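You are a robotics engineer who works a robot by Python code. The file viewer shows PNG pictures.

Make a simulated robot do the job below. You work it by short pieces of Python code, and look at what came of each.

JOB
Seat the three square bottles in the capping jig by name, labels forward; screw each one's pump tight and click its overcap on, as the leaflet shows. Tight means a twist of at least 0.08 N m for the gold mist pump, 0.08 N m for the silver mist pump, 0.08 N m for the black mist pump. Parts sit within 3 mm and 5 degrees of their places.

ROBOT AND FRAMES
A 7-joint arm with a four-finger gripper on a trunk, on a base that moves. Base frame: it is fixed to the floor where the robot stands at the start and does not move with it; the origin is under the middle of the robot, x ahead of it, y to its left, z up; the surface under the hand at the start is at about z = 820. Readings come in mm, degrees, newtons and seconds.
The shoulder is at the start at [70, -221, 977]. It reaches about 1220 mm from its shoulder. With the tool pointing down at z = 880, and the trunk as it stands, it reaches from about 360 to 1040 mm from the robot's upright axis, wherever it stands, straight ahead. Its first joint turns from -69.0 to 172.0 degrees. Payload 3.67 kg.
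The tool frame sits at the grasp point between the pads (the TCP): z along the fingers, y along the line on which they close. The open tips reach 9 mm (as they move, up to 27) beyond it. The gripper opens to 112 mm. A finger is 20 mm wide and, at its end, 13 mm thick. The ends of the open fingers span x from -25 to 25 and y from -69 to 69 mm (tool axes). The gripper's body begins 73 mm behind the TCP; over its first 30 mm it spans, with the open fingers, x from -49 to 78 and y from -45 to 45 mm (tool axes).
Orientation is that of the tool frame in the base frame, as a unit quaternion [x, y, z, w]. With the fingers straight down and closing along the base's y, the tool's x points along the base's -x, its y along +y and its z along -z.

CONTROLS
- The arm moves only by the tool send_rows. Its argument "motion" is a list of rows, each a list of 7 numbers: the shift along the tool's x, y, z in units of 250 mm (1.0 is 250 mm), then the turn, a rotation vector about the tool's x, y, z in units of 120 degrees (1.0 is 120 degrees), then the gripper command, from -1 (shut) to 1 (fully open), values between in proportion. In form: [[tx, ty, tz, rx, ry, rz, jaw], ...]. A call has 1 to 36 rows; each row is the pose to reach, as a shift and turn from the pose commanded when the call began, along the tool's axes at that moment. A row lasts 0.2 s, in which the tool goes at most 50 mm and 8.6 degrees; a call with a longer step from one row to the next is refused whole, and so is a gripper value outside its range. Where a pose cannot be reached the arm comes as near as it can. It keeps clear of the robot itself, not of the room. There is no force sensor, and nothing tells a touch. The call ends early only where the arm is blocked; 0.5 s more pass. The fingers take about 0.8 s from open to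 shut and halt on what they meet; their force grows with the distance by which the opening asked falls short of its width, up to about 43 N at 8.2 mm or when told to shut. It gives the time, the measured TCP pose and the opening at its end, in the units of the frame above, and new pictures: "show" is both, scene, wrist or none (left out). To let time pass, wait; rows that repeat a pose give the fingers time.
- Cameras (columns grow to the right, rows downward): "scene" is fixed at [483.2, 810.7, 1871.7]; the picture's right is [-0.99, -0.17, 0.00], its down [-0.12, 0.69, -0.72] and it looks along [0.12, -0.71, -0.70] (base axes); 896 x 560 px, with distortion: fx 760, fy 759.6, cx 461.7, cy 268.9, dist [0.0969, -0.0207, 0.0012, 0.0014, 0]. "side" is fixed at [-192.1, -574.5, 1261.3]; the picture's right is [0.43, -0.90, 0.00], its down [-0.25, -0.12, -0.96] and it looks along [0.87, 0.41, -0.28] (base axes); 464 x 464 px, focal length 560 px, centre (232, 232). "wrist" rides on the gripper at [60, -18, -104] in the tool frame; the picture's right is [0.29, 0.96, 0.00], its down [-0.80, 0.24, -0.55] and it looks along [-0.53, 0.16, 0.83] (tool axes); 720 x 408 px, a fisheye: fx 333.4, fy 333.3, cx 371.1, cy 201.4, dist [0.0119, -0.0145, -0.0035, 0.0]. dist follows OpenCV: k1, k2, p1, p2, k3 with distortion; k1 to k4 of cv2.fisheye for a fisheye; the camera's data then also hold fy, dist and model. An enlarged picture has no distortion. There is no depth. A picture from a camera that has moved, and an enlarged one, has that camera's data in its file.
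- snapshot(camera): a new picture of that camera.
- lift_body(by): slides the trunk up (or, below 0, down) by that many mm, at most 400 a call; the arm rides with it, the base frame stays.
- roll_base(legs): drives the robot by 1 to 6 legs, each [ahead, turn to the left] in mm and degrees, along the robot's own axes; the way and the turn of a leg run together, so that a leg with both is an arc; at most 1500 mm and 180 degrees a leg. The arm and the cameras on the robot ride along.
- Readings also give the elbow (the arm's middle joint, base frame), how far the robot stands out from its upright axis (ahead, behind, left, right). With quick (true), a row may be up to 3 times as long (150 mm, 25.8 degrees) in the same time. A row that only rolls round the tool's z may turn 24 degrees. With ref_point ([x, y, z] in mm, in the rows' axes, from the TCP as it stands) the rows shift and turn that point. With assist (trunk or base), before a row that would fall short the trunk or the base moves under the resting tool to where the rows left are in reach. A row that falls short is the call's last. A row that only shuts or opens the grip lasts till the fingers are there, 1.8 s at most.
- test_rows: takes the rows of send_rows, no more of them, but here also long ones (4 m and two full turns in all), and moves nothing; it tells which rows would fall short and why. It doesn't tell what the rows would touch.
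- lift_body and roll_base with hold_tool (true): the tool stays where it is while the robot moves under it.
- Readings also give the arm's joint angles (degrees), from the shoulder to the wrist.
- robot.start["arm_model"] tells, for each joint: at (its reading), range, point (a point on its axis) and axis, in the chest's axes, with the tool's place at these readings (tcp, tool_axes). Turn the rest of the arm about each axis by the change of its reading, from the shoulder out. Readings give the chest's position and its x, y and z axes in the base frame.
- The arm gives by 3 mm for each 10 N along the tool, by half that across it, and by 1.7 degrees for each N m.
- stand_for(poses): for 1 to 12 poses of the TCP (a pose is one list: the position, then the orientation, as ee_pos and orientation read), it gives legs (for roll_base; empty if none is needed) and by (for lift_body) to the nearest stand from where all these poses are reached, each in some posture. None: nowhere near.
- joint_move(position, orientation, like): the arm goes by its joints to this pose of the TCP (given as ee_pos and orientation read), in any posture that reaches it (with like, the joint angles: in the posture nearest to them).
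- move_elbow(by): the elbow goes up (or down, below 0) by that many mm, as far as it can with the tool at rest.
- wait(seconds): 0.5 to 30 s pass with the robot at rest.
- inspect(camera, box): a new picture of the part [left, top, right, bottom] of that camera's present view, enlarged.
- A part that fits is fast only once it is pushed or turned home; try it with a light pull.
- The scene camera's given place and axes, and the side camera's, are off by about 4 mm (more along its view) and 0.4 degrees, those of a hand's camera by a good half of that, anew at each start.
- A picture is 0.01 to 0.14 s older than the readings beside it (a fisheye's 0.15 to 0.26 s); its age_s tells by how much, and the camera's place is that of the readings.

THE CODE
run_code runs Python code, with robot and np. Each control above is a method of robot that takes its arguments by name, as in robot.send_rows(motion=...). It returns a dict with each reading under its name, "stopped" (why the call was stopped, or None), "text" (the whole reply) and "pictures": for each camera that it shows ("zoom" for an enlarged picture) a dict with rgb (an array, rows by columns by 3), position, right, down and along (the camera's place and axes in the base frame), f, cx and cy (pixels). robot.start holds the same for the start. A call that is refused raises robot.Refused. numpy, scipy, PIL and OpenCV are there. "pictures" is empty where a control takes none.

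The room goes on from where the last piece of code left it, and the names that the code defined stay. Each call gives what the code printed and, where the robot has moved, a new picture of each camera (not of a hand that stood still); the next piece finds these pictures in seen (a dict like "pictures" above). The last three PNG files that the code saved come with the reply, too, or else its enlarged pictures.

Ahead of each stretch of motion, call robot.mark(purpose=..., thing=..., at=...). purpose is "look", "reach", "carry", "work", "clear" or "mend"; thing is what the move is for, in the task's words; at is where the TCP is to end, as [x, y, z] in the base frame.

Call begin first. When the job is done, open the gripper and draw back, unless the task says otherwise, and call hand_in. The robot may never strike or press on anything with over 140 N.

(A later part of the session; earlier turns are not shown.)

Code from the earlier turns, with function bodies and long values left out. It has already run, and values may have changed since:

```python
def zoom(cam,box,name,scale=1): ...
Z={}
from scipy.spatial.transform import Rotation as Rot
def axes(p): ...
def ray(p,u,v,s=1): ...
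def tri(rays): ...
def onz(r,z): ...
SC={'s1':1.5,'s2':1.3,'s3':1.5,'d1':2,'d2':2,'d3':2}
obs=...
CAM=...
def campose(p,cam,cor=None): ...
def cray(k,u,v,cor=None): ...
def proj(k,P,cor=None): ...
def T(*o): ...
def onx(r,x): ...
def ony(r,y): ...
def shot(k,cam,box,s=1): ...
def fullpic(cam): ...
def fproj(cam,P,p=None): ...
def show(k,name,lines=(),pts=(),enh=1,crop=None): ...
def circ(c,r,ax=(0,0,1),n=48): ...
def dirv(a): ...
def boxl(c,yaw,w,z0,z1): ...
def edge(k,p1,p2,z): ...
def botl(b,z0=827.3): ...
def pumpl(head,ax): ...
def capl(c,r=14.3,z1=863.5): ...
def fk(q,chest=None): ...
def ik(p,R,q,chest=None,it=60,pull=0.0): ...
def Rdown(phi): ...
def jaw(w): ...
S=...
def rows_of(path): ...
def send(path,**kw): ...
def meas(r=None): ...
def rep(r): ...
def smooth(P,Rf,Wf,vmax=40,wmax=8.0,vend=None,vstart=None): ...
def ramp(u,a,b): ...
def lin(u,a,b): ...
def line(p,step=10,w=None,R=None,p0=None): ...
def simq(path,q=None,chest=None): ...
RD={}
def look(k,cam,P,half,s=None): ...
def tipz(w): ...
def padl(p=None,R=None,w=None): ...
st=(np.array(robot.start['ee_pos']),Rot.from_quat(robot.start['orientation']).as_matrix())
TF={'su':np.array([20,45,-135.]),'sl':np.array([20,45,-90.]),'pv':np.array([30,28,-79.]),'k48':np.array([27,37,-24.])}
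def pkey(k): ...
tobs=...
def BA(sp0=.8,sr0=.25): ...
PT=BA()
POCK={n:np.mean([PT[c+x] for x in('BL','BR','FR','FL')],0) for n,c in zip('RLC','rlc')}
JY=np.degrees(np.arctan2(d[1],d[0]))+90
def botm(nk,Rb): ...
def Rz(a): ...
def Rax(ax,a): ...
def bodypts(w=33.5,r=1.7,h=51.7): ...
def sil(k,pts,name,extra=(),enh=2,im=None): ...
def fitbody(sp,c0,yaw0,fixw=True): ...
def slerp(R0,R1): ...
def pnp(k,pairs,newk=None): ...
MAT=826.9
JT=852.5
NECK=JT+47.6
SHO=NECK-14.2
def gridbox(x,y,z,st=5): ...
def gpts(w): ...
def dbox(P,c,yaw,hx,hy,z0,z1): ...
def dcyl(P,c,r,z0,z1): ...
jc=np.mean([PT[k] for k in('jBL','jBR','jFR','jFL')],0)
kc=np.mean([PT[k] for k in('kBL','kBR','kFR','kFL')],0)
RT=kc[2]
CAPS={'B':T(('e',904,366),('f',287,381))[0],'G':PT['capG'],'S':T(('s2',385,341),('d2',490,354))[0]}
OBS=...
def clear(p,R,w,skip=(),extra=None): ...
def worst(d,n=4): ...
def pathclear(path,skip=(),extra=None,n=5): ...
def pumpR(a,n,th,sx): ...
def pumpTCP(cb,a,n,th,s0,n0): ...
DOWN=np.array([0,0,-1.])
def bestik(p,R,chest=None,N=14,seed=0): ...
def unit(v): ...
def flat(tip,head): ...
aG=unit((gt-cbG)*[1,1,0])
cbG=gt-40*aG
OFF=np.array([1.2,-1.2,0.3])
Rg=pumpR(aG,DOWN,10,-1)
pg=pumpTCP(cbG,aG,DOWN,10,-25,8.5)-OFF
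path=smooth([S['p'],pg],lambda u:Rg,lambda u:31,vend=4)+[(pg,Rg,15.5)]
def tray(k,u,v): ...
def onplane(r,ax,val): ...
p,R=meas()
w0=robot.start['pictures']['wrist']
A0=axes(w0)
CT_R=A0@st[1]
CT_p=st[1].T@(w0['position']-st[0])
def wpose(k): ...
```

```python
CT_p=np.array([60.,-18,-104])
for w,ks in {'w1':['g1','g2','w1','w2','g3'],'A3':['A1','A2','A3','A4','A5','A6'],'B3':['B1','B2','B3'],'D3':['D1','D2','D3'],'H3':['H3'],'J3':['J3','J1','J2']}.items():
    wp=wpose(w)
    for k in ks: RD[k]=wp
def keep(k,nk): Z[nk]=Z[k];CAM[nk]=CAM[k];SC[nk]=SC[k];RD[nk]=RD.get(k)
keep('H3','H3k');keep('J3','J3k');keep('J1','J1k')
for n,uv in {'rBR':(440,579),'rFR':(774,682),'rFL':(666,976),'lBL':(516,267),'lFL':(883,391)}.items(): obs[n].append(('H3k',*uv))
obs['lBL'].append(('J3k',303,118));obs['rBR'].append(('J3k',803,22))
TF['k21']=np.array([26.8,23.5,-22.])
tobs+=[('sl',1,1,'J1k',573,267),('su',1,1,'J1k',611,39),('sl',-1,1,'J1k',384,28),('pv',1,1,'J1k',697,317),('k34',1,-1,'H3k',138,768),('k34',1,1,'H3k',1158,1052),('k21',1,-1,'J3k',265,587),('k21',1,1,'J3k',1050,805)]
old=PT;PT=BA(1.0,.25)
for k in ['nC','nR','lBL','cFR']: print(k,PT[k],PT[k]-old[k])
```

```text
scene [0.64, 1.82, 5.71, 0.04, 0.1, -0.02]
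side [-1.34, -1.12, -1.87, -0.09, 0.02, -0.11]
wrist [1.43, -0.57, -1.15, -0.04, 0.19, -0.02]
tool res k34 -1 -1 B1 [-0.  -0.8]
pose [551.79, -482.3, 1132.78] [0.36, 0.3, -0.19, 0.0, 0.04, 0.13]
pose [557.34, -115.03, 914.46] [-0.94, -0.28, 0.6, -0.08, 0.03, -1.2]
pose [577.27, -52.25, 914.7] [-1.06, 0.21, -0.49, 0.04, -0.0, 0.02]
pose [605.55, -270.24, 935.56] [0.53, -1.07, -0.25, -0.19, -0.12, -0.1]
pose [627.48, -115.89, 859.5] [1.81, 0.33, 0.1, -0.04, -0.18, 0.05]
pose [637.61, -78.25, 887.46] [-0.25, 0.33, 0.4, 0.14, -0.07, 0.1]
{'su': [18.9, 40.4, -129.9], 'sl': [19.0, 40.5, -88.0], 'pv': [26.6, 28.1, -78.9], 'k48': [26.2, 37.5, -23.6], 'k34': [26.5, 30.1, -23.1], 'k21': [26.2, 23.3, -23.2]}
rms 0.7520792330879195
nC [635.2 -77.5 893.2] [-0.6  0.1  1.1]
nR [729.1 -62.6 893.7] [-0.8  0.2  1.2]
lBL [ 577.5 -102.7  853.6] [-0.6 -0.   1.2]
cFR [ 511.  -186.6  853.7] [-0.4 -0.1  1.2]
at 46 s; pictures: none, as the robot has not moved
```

```python
def refresh():
    global POCK,JY,JT,MAT,NECK,SHO,jc,kc,RT,CAPS
    POCK={n:np.mean([PT[c+x] for x in('BL','BR','FR','FL')],0) for n,c in zip('RLC','rlc')}
    d=POCK['R']-POCK['C'];JY=np.degrees(np.arctan2(d[1],d[0]))+90;JT=POCK['L'][2];MAT=JT-25.7;NECK=JT+47.5;SHO=NECK-14.2
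    jc=np.mean([PT[k] for k in('jBL','jBR','jFR','jFL')],0);kc=np.mean([PT[k] for k in('kBL','kBR','kFR','kFL')],0);RT=kc[2]
    CAPS={'B':T(('e',904,366),('f',287,381))[0],'G':PT['capG'],'S':T(('s2',385,341),('d2',490,354))[0]}
    print(POCK,JY,MAT,CAPS)
refresh()
pnp('J3',[(PT['lBL'],(303,118)),(PT['rBR'],(803,22))])
tip=T(('J3f',436,1045),('J2',757,566));head=T(('J3f',643,470),('J1',808,690));print(tip,head)
ptrue=RD['J3'][0]+[1.81,0.33,0.1];Rt=S['R'];print('OFF here',ptrue-S['p'])
tipT=Rt.T@(tip[0]-ptrue);headT=Rt.T@(head[0]-ptrue);print('in tool',tipT,headT,unit(tipT-headT)*100)
nR=T(('J1',1079,663),('J2',-1e3,0))[0] if False else onz(cray('J1',1079,663),NECK);print('ROSE neck',nR-POCK['R'])
def pumpx(tipT,aT): return np.array([np.r_[tipT-aT*s,r] for s,r in[(0,1.5),(8,1.5),(16,1.5),(24,1.5),(32,2),(44,10.5),(52,10.5),(63,6.5)]])
aT=np.array([-np.cos(np.radians(10)),0,np.sin(np.radians(10))]);tipT[1]=0
OFF=np.array([1.0,-0.8,0.3])
R1=pumpR(DOWN,dirv(138),10,-1);hov=np.r_[nR[:2],NECK+5]-R1@tipT-OFF
p0=S['p'].copy();sl=slerp(S['R'],R1)
path=smooth([p0,p0+[0,0,35],p0+[-4,6,75],hov+[16,-16,14],hov],lambda u:sl(lin(u,.3,.92)),lambda u:15.5,vend=6)
print(len(path),pathclear([(p+OFF,R,21) for p,R,w in path[2:]],extra=pumpx(tipT,aT)),robot.test_rows(motion=rows_of(path))['text']);print(simq(path)[0][-1])
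```

```text
{'R': array([575.6, -52.6, 853.7]), 'L': array([ 554.9, -114. ,  853.7]), 'C': array([ 533.9, -175.4,  853.7])} 161.24625665045045 827.9893748368017 {'B': array([637.6,  14.8, 863.7]), 'G': array([ 735.9, -127.4,  863.6]), 'S': array([ 672.3, -240.3,  863. ])}
pnp [1.85, 0.44, 0.47, -0.02, 0.02, 0.09] max res 0.06681280399869731
(array([ 660.6, -148.2,  838.4]), [0.4, 0.4]) (array([613., -99., 838.]), [0.2, 0.2])
OFF here [ 0.8 -0.9  0.1]
in tool [-40.9  -0.3  28.7] [26.7 -0.1 17.3] [-98.6  -0.2  16.7]
ROSE neck [ 0.1  0.5 47.5]
15 [('neckR', (3.5, 12)), ('botR', (17.7, 12)), ('botL', (18.7, 1)), ('neckL', (27.3, 2)), ('jig', (30.9, 0))] every row is in reach
[110.8  44.6  63.1 102.6   3.6 -82.7  76.5]
at 46 s; pictures: scene, wrist, side
```

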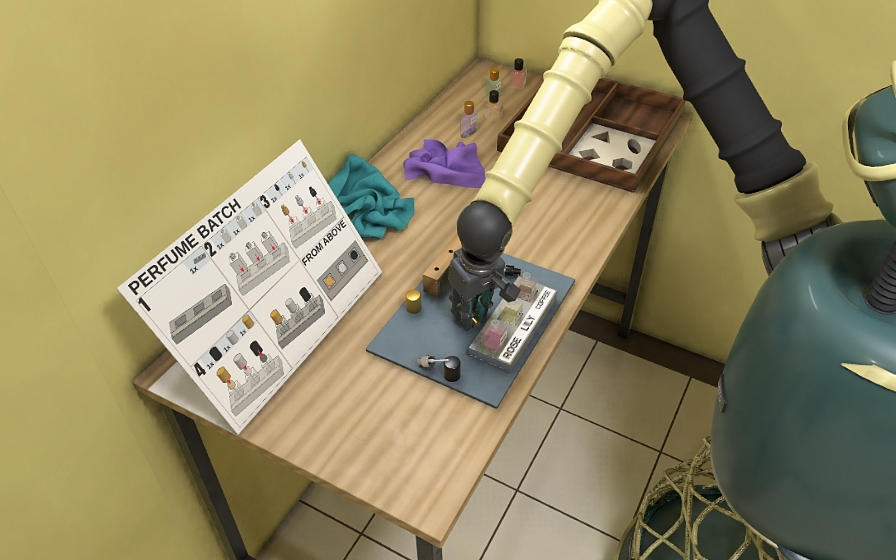

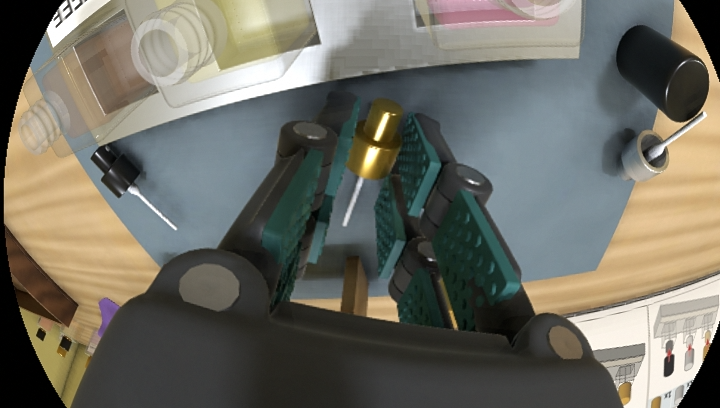

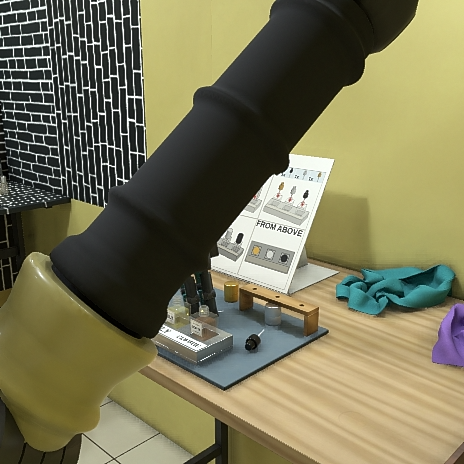

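```python
path=smooth([p0,p0+[0,0,38],p0+[-4,6,85],hov+[14,-14,22],hov],lambda u:sl(lin(u,.3,.9)),lambda u:15.5,vend=6)
print(len(path),pathclear([(p+OFF,R,21) for p,R,w in path[2:]],extra=pumpx(tipT,aT)))
robot.mark(purpose='carry',thing='gold mist pump',at=list(hov+[0,0,-33]))
r=send(path)
def wshot(k,box,s=1.7): shot(k,'wrist',box,s);RD[k]=wpose(k)
nRc=np.r_[nR[:2],NECK];ref=[circ(nRc,6.8),circ(nRc,4.8)]+pumpl(nRc+[0,0,74],DOWN)
wshot('K3',[250,90,480,320]);show('K3','c.png',ref,pts=[PT[k] for k in['rBL','rBR','rFL','rFR','jBL','jFL']])
look('K1','scene',nRc+[0,0,25],55);show('K1','a.png',ref)
```

```text
15 [('neckR', (3.5, 12)), ('botR', (17.7, 12)), ('botL', (20.9, 0)), ('neckL', (29.0, 1)), ('jig', (36.6, 0))]
t 49.8 stop None pos [591.2 -66.  951.3] err [ 0.8 -0.6  0.2] rot err [-0.22, -0.18, -0.13] w 20.7 
  q [111.1, 44.6, 62.8, 102.7, 3.7, -82.5, 76.5] elbow [441.4, -566.3, 1107.2] chest [0.6, -0.5, 978.6]
at 50 s; pictures: scene, wrist, side, c.png, a.png
```

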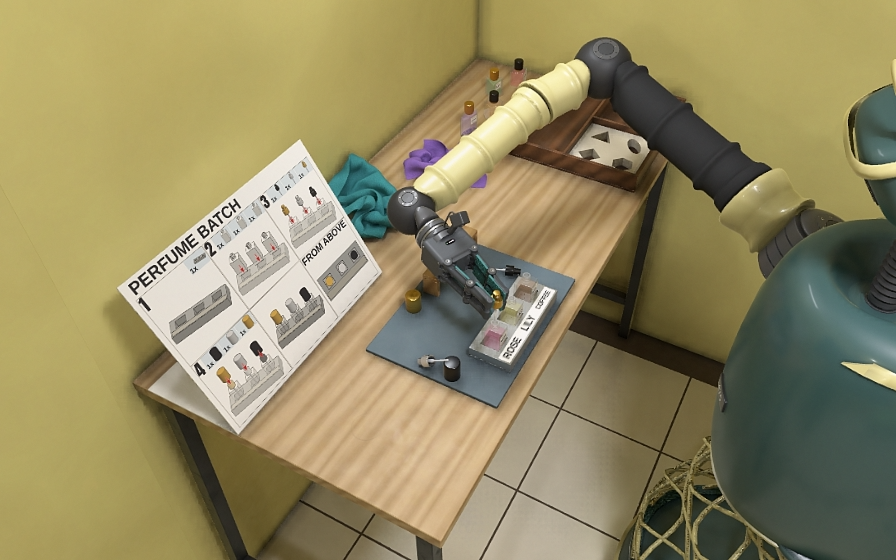

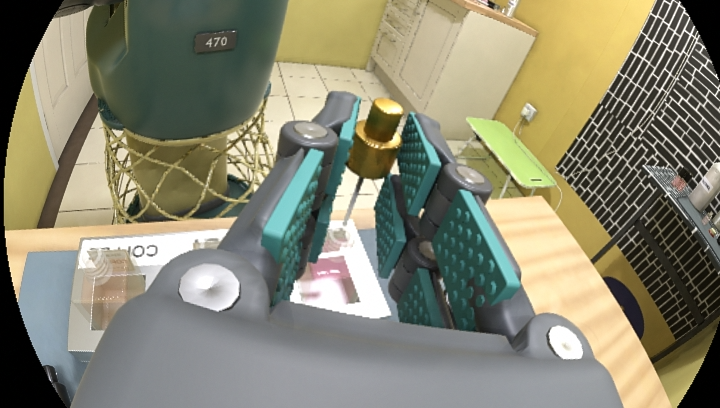

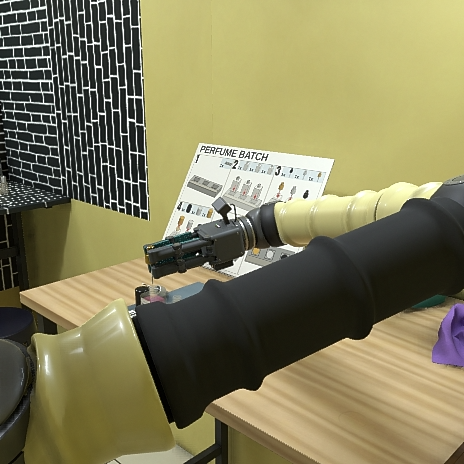

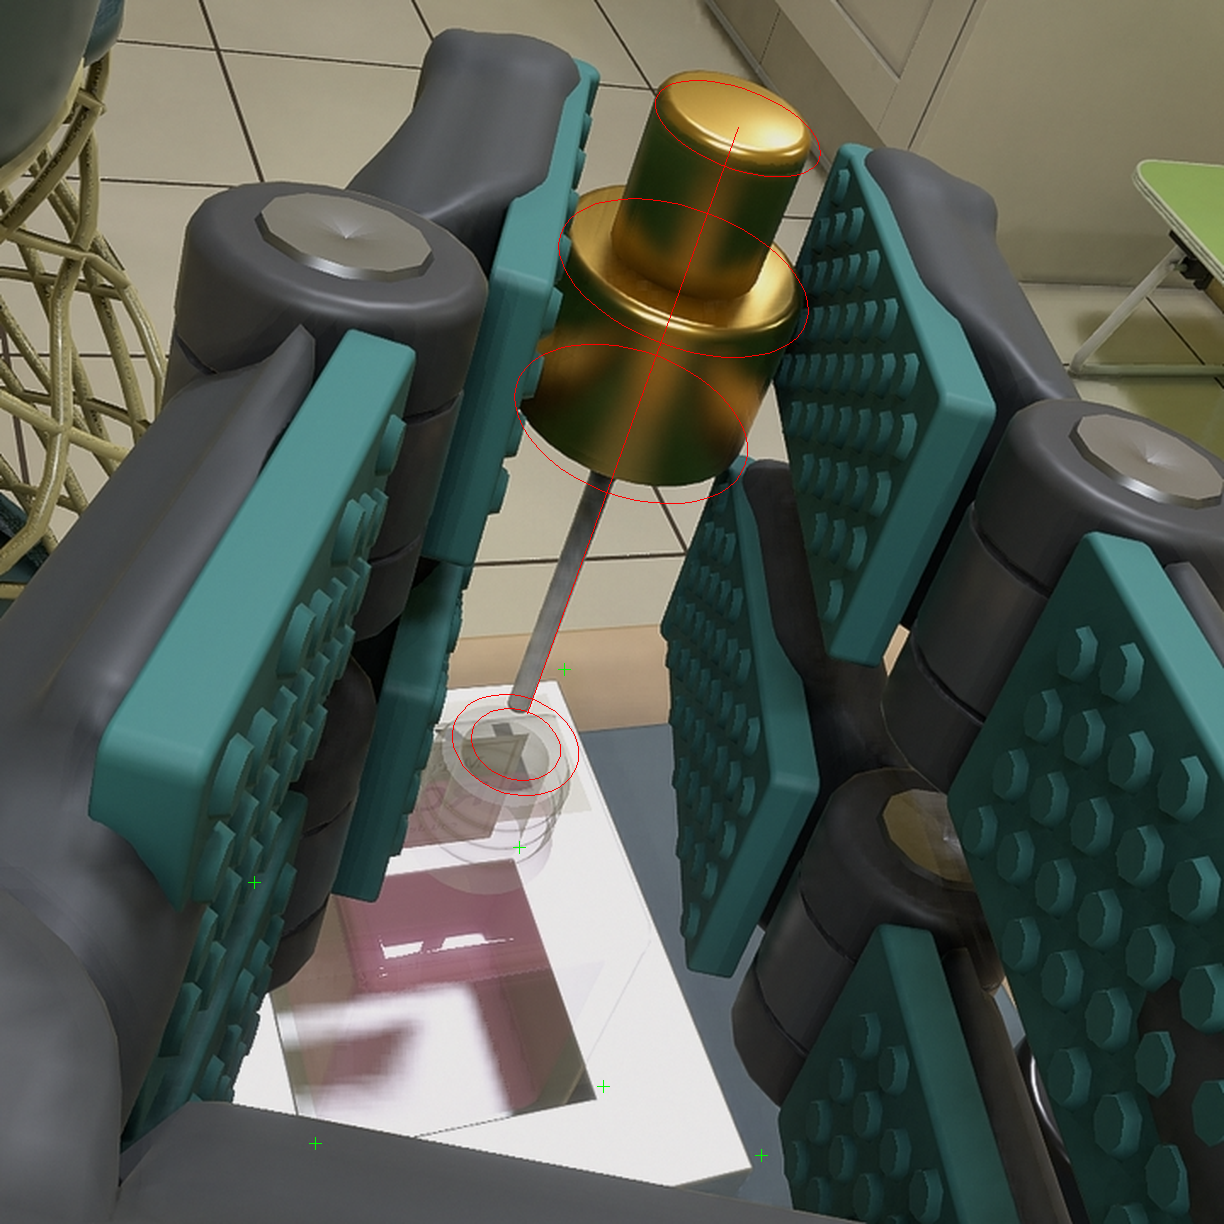

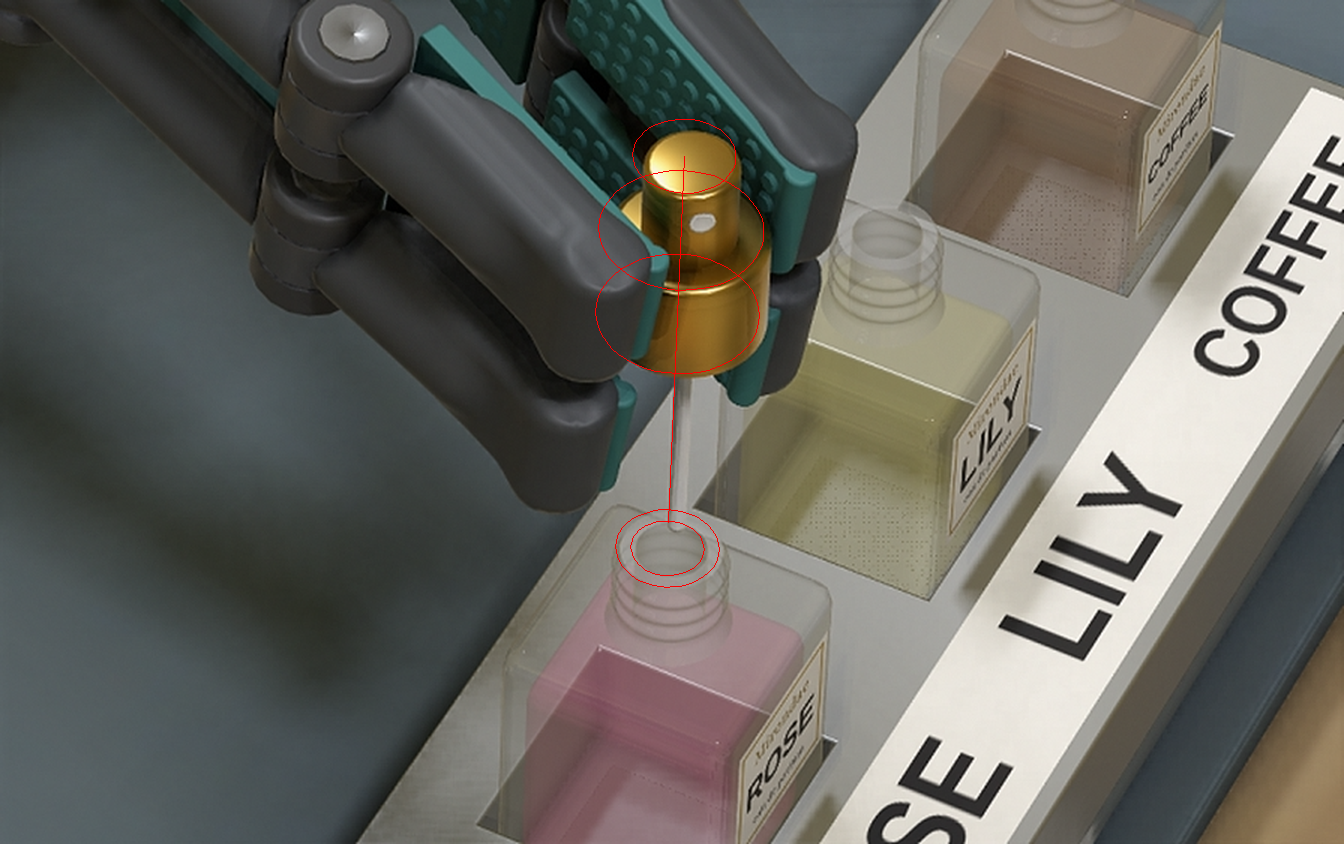

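```python
pnp('K3',[(PT['rFL'],(514,859)),(PT['rBL'],(597,1099)),(PT['jBL'],(751,1167)),(PT['jFL'],(556,681))])
nk=T(('K1',671,551),('K3f',505,759));tp=T(('K1',677,526),('K3f',518,708));hd=T(('K1',692,163),('K3f',734,117))
print(nk,nk[0]-nRc);print('tip',tp[0]-nk[0],tp[1],'head',hd[0]-nk[0],hd[1])
NK={'R':nk[0]}
look('K2','side',nRc+[0,0,25],55);show('K2','b.png',ref,pts=[nk[0],tp[0],hd[0]])
```

```text
pnp [-0.31, 0.34, 2.23, 0.15, -0.15, -0.13] max res 0.25591350030728344
(array([575.2, -52.1, 900.8]), [0.1, 0.1]) [-0.4 -0.  -0.4]
tip [-1.1  1.   6.4] [0.4, 0.4] head [-1.3  2.  75.9] [0.7, 0.7]
at 50 s; pictures: b.png
```

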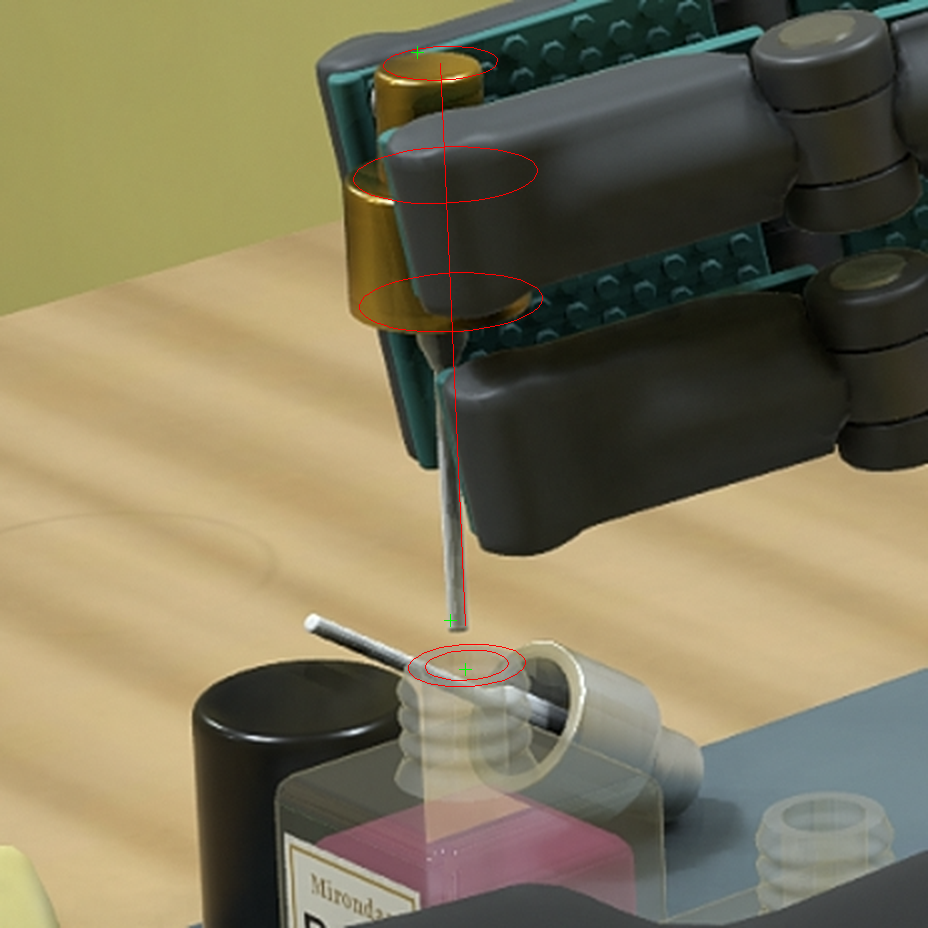

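```python
nk=T(('K1',671,551),('K3f',505,759),('K2',462,667));tp=T(('K1',677,526),('K3f',518,708),('K2',458,629));hd=T(('K1',692,163),('K3f',734,117),('K2',429,65))
print('tip',tp[0]-nk[0],tp[1],'head',hd[0]-nk[0],hd[1]);NK['R']=nk[0]
ptrue=(tp[0]+hd[0])/2-S['R']@(tipT+headT)/2;print('OFF',ptrue-S['p'])
corr=-(tp[0]*.6+hd[0]*.4-nk[0])*[1,1,0]
for dz in(32,33,34): print(dz,worst(clear(ptrue+corr-[0,0,dz],S['R'],21),4))
p1=S['p']+corr-[0,0,33]
r=send(smooth([S['p'],S['p']+corr-[0,0,10],p1],lambda u:S['R'],lambda u:15.5,vend=4,vmax=10))
look('K1','scene',nRc+[0,0,10],45);show('K1','a.png',[circ(nk[0],6.8)]+pumpl(nk[0]+[0,0,41],DOWN))
look('K2','side',nRc+[0,0,10],45);show('K2','b.png',[circ(nk[0],6.8)]+pumpl(nk[0]+[0,0,41],DOWN))
```

```text
tip [-1.   0.4  5.7] [0.4, 0.8, 0.6] head [-1.1  1.1 75.1] [0.6, 1.2, 0.9]
OFF [-0.3  0.   1.2]
32 [('neckR', 2.5), ('botR', 3.6), ('botL', 15.7), ('rack', 23.0)]
33 [('neckR', 2.5), ('botR', 2.6), ('botL', 15.1), ('rack', 22.2)]
34 [('botR', 1.6), ('neckR', 2.5), ('botL', 14.5), ('rack', 21.3)]
t 51.1 stop None pos [592.9 -66.3 917.1] err [ 1.4 -0.2 -1. ] rot err [-0.4, -0.19, -0.11] w 20.7 
  q [108.7, 44.2, 62.2, 102.3, 2.0, -81.9, 74.6] elbow [449.7, -560.1, 1088.5] chest [-0.4, -0.3, 976.4]
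at 51 s; pictures: scene, wrist, side, a.png, b.png
```

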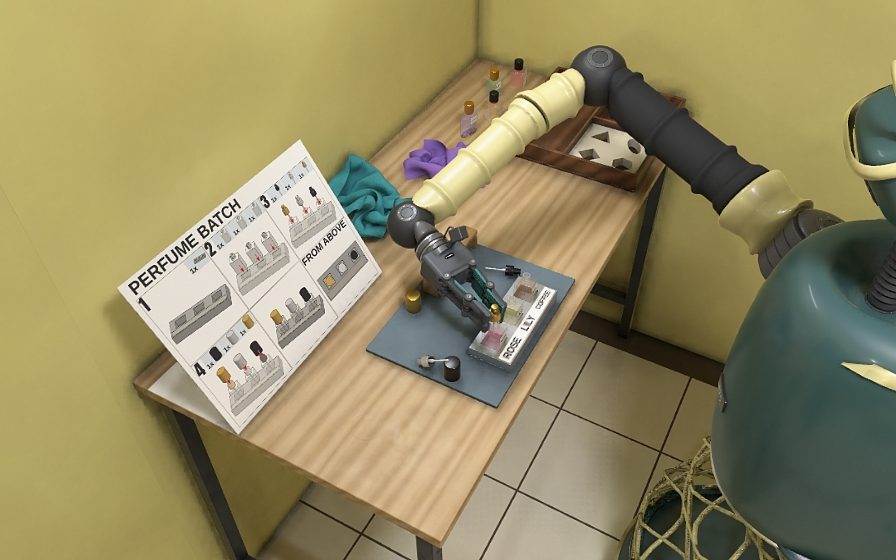

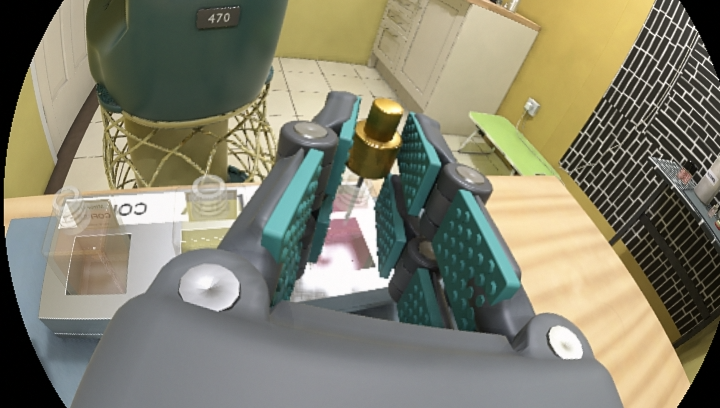

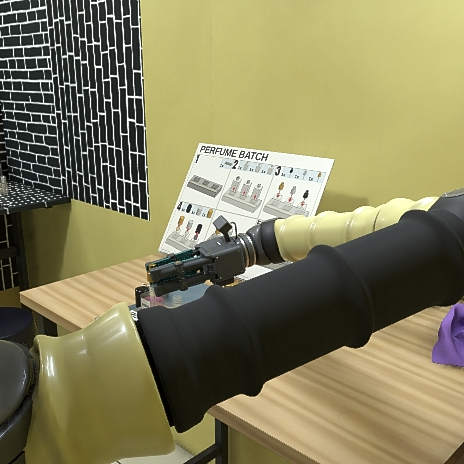

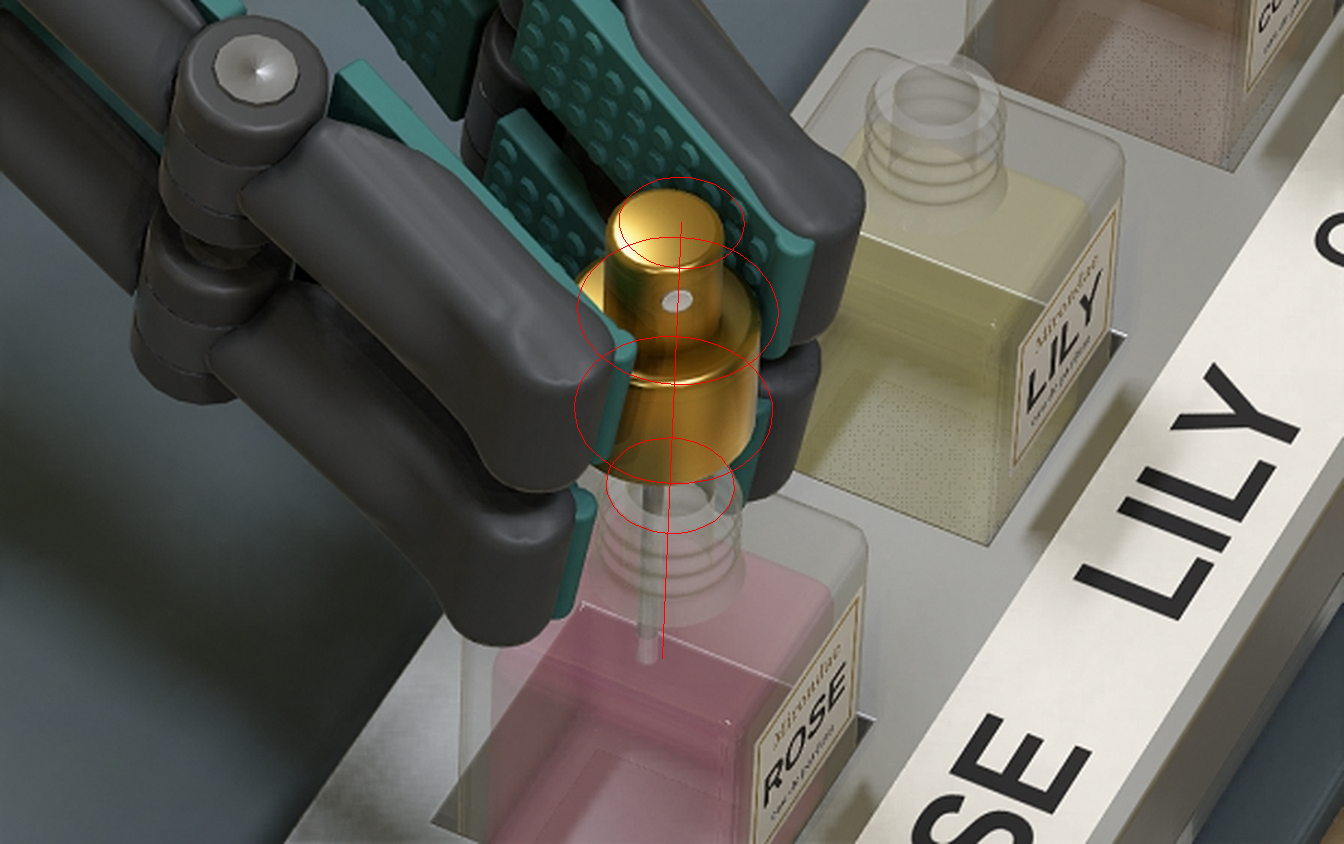

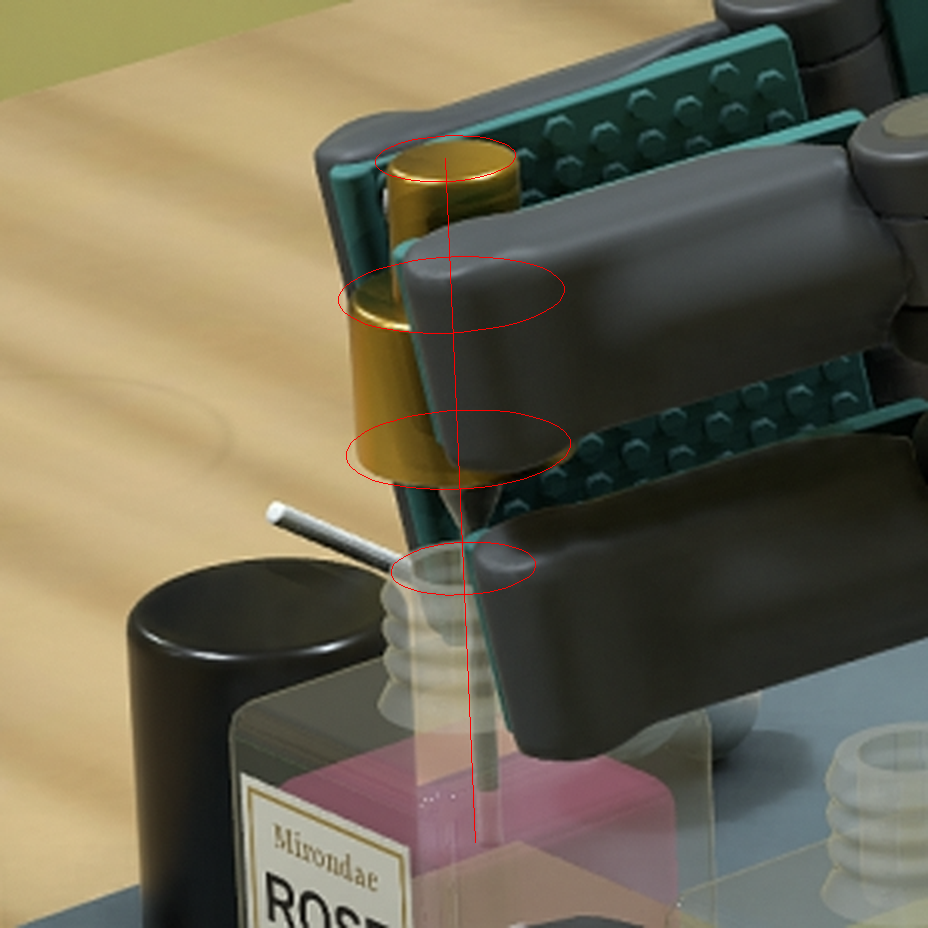

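```python
p1=S['p']+[-1.5,0.2,0];R0=S['R']
robot.mark(purpose='clear',thing='gold mist pump',at=list(p1))
r=send([(p1,R0,15.5),(p1,R0,15.5),(p1,R0,32)])
look('K1','scene',nRc+[0,0,10],45);show('K1','a.png',[circ(nk[0],6.8)])
look('K2','side',nRc+[0,0,10],45);show('K2','b.png',[circ(nk[0],6.8)])
wshot('K3',[280,90,460,270]);show('K3','c.png')
```

```text
t 51.9 stop None pos [593.  -67.3 918.1] err [ 3.  -1.4 -0. ] rot err [0.31, 0.06, -0.15] w 32.2 
  q [108.6, 44.4, 62.4, 102.4, 2.3, -81.9, 74.2] elbow [446.4, -563.0, 1088.6] chest [-0.3, -0.4, 976.4]
at 52 s; pictures: scene, wrist, side, a.png, b.png, c.png
```

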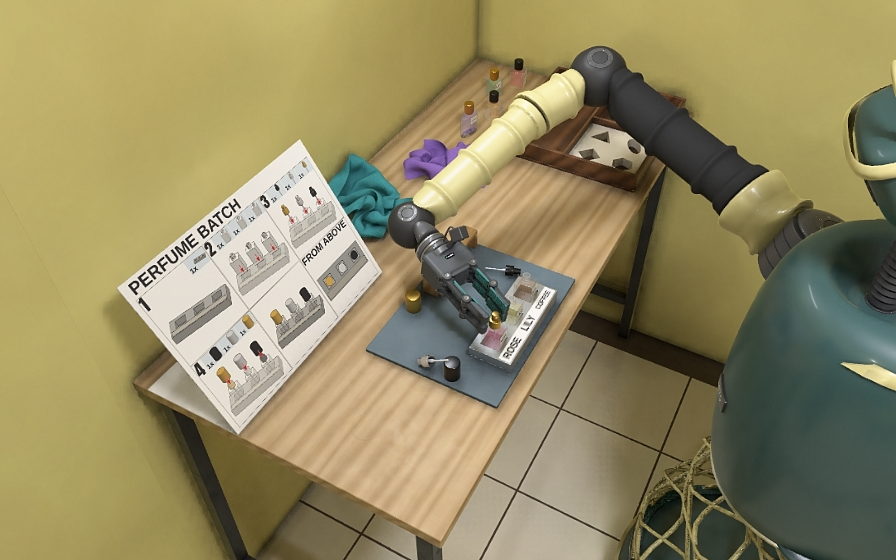

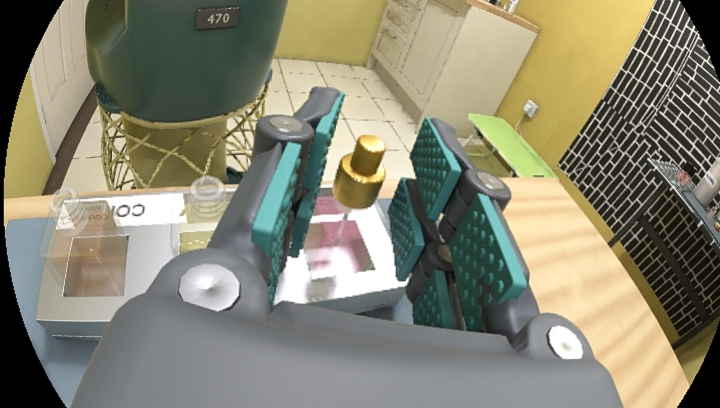

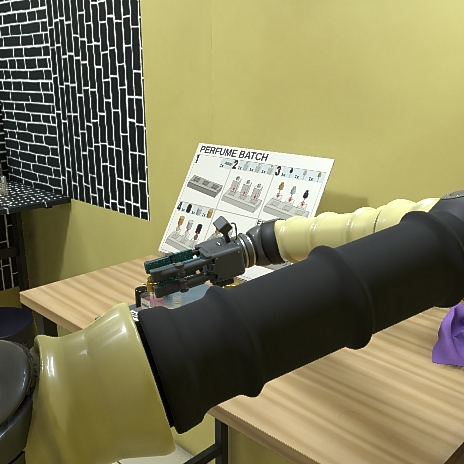

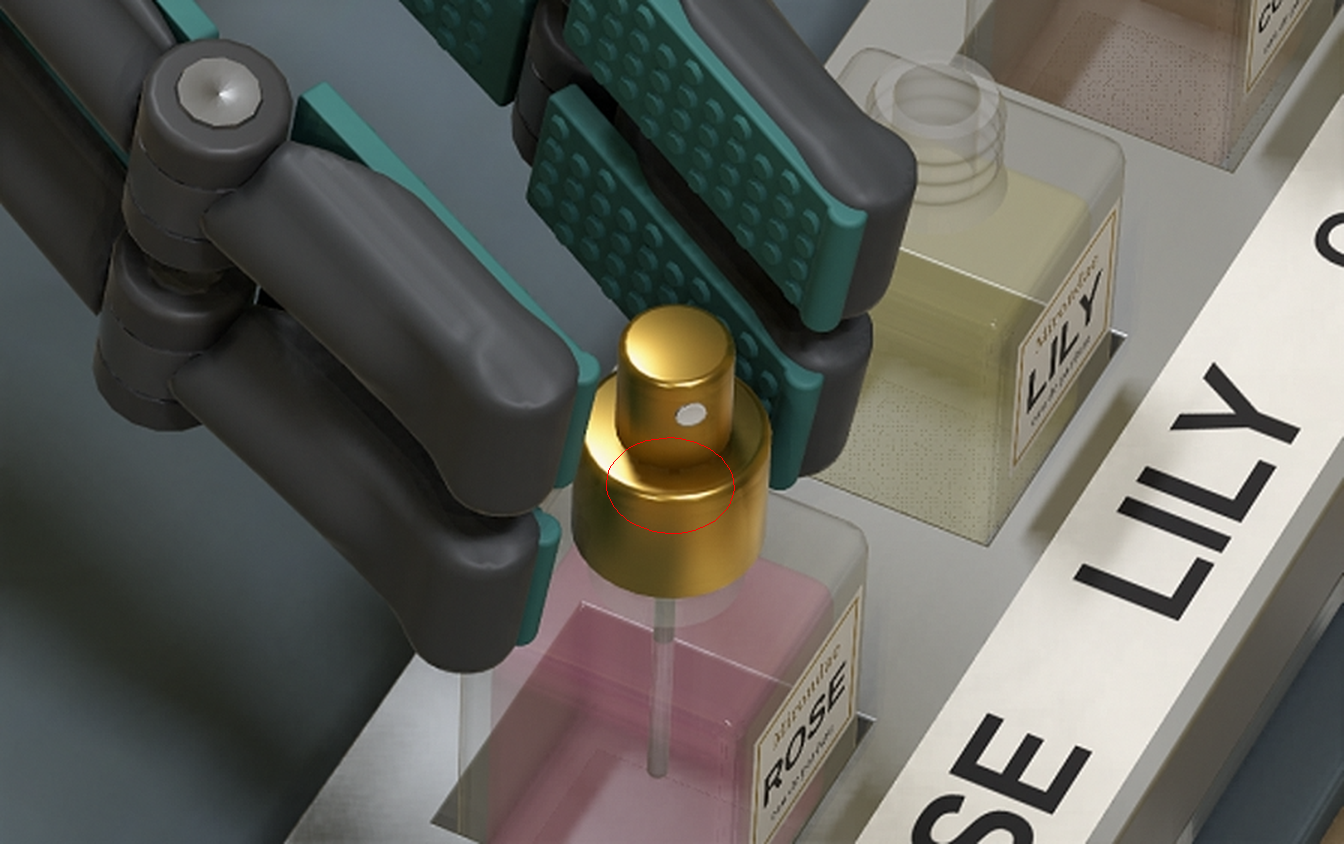

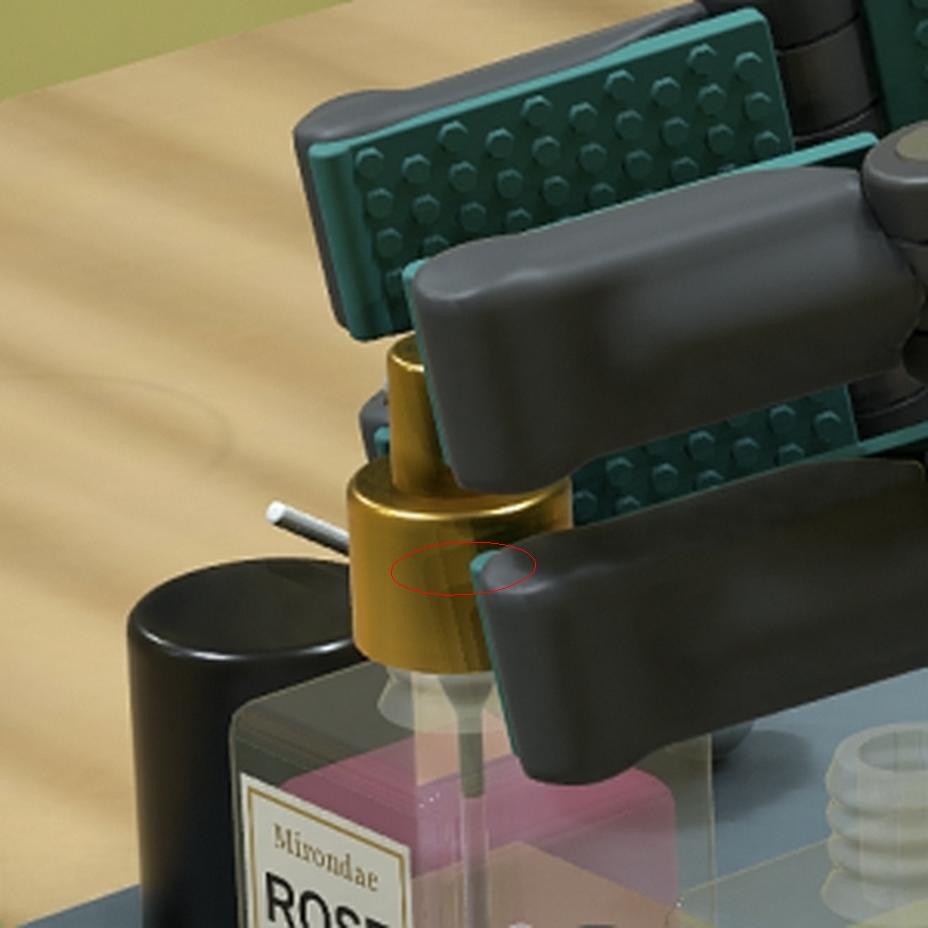

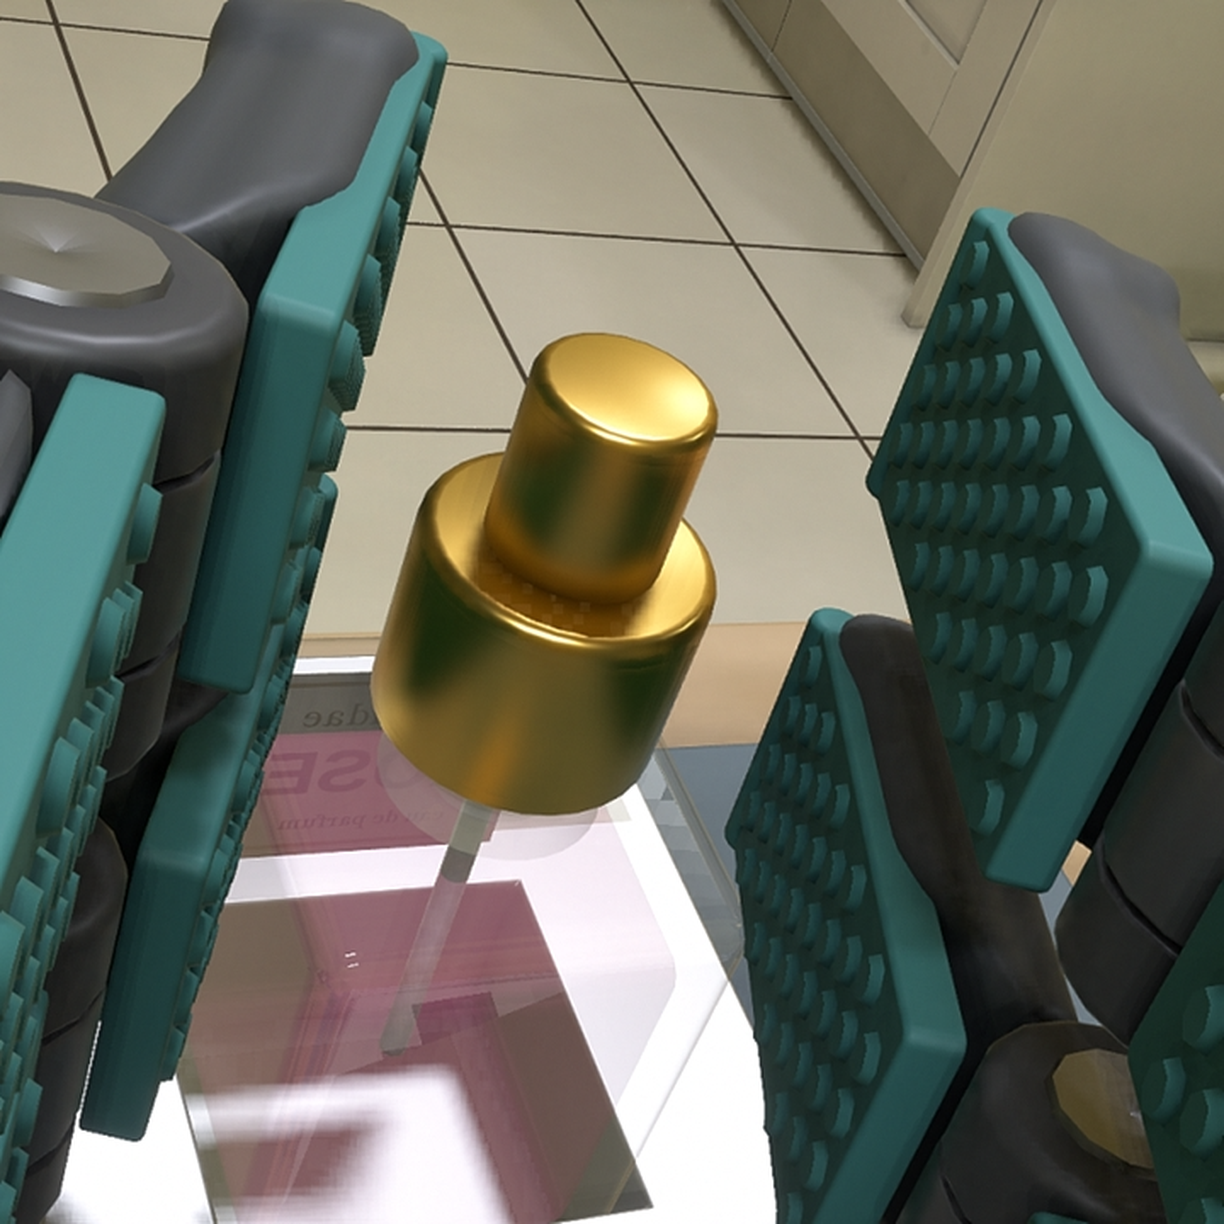

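```python
print(pnp('K3',[(PT['rFL'],(521,881)),(PT['rBL'],(653,1207))]))
hd=T(('K1',678,342),('K3f',623,388));print(hd,hd[0]-NK['R'])
def rollrows(p0,f0,p1,f1,w,step=23.5):
    n=int(np.ceil(abs(f1-f0)/step));return [(p0+(p1-p0)*(i+1)/n,Rdown(f0+(f1-f0)*(i+1)/n),w) for i in range(n)]
def pumpobs(n,top):
    c=NK[n];OBS['pump'+n]=lambda P:np.minimum(dcyl(P,c,10.5,top-29,top-13.5),dcyl(P,c,6.5,top-13.5,top))
pumpobs('R',hd[0][2])
OFF=np.array([1.0,-0.8,0.3])
p0=S['p'].copy();top=np.r_[NK['R'][:2],948]-OFF;sl=slerp(S['R'],Rdown(178))
path=smooth([p0,p0*.6+top*.4+[0,0,8],top],lambda u:sl(lin(u,.08,1)),lambda u:32+8*lin(u,0,.3),vend=8,wmax=8.4)
print(len(path),pathclear([(p+OFF,R,w) for p,R,w in path]))
roll=rollrows(top,178,top,400,40)
qs,e=simq(path+roll);print(qs[len(path)-1],qs[-1],e)
qs2,e=simq(rollrows(top,400,top,70,40),qs[-1]);print(qs2[::3].round(),qs2[-1],e)
print(robot.test_rows(motion=rows_of(path+roll))['text'])
```

```text
pnp [-0.8, -0.71, -0.07, -0.04, 0.0, 0.09] max res 0.03575473938948299
[-0.8 -0.7 -0.1 -0.   0.   0.1]
(array([575. , -52.4, 923.3]), [0.1, 0.1]) [-0.2 -0.4 22.3]
11 [('botR', (6.0, 0)), ('pumpR', (6.8, 0)), ('neckR', (10.1, 0)), ('botL', (15.9, 0)), ('neckL', (21.5, 0))]
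[137.   33.   59.6 119.8 -56.1 -72.1  72.7] [ 101.2   38.2  101.   119.9  -73.2 -100.8 -135.9] 8.467142175186345e-06
[[ 104.   39.   98.  120.  -72.  -99. -114.]
 [ 112.   39.   88.  120.  -69.  -92.  -51.]
 [ 122.   38.   77.  120.  -64.  -84.   12.]
 [ 135.   34.   63.  120.  -58.  -74.   72.]
 [ 148.   26.   46.  120.  -46.  -62.  128.]] [156.8  16.   34.5 119.9 -32.5 -53.3 159.4] 3.925961946730906e-06
would fall short: row 18, 19, 20 (row 18: joint 1, 7 at its end (1 is at the shoulder); short by 1.0 mm and 30.0 degrees; another posture of the arm reaches the last pose; with assist the robot looks for a place from which the rows are in reach)
at 52 s; pictures: scene, wrist, side
```

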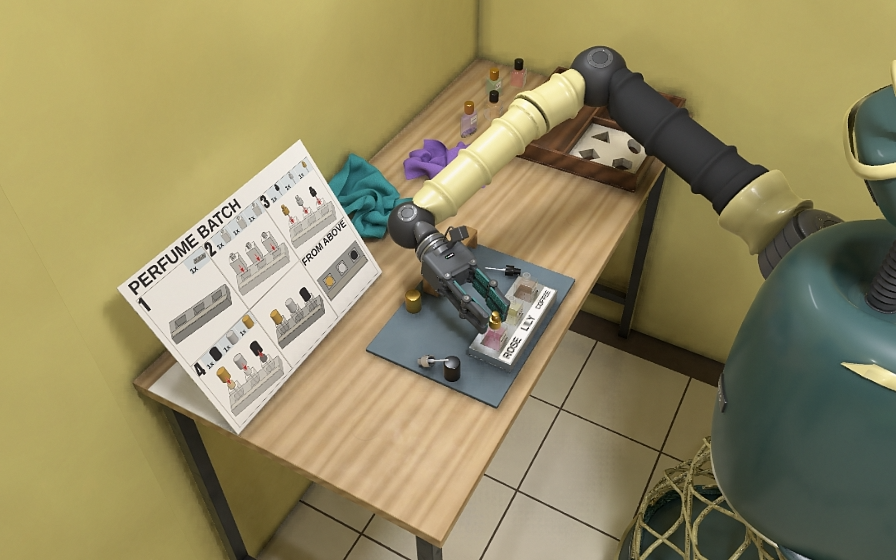

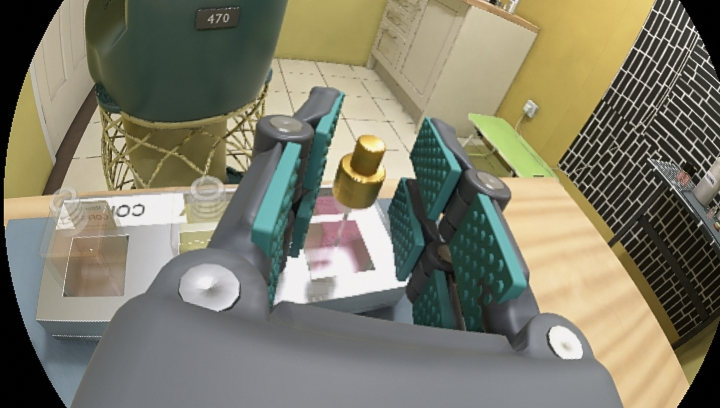

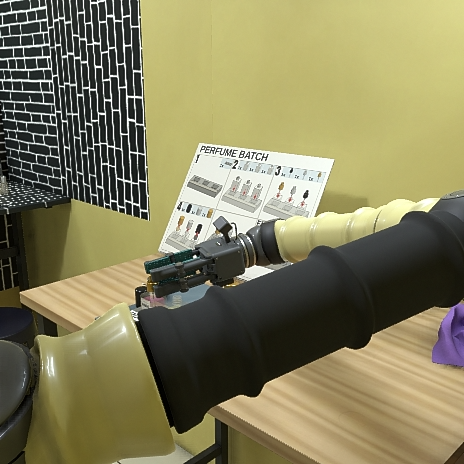

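```python
def rows_of(path):
    out=[];prev=np.zeros(3)
    for p,R,w in path:
        rv=np.degrees(Rot.from_matrix(S['R'].T@R).as_rotvec());a=np.linalg.norm(rv)
        ax=rv/a if a>1e-6 else (unit(prev) if np.linalg.norm(prev)>1e-6 else np.array([0,0,1.]))
        rv=min([ax*(a+360*k) for k in(-2,-1,0,1)],key=lambda v:np.linalg.norm(v-prev));prev=rv
        out.append(list(map(float,np.r_[S['R'].T@(p-S['p'])/250,rv/120,jaw(w)])))
    return out
print(robot.test_rows(motion=rows_of(path+roll))['text'])
robot.mark(purpose='reach',thing='gold mist pump',at=[NK['R'][0],NK['R'][1],924])
r=send(path)
roll=rollrows(top,178,top,395,40)
t=robot.test_rows(motion=rows_of(roll))['text'];print(t)
if 'every row' in t: r=send(roll)
wshot('L3',[270,20,490,240]);show('L3','c.png',padl(*RD['L3'],40)+pumpl(hd[0],DOWN),pts=[PT[k] for k in['rBL','rBR','rFL','rFR','jBL','jFL']])
look('L1','scene',NK['R']+[0,0,25],55);show('L1','a.png',padl(S['p']+OFF,S['R'],40)+pumpl(hd[0],DOWN))
```

```text
every row is in reach
t 54.6 stop None pos [575.3 -51.8 946.7] err [ 1.1 -0.7 -1. ] rot err [0.23, -0.23, 0.05] w 40.1 
  q [137.0, 33.0, 59.6, 119.7, -56.1, -72.1, 72.6] elbow [390.1, -480.5, 1293.1] chest [1.0, -0.8, 975.8]
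every row is in reach
t 57.1 stop None pos [575.4 -52.5 948.1] err [ 1.2 -1.4  0.4] rot err [-0.18, -0.18, 0.02] w 40.1 
  q [112.3, 38.9, 88.5, 119.8, -69.0, -92.3, -133.9] elbow [465.1, -517.7, 1137.3] chest [1.0, -0.6, 975.5]
at 57 s; pictures: scene, wrist, side, c.png, a.png
```

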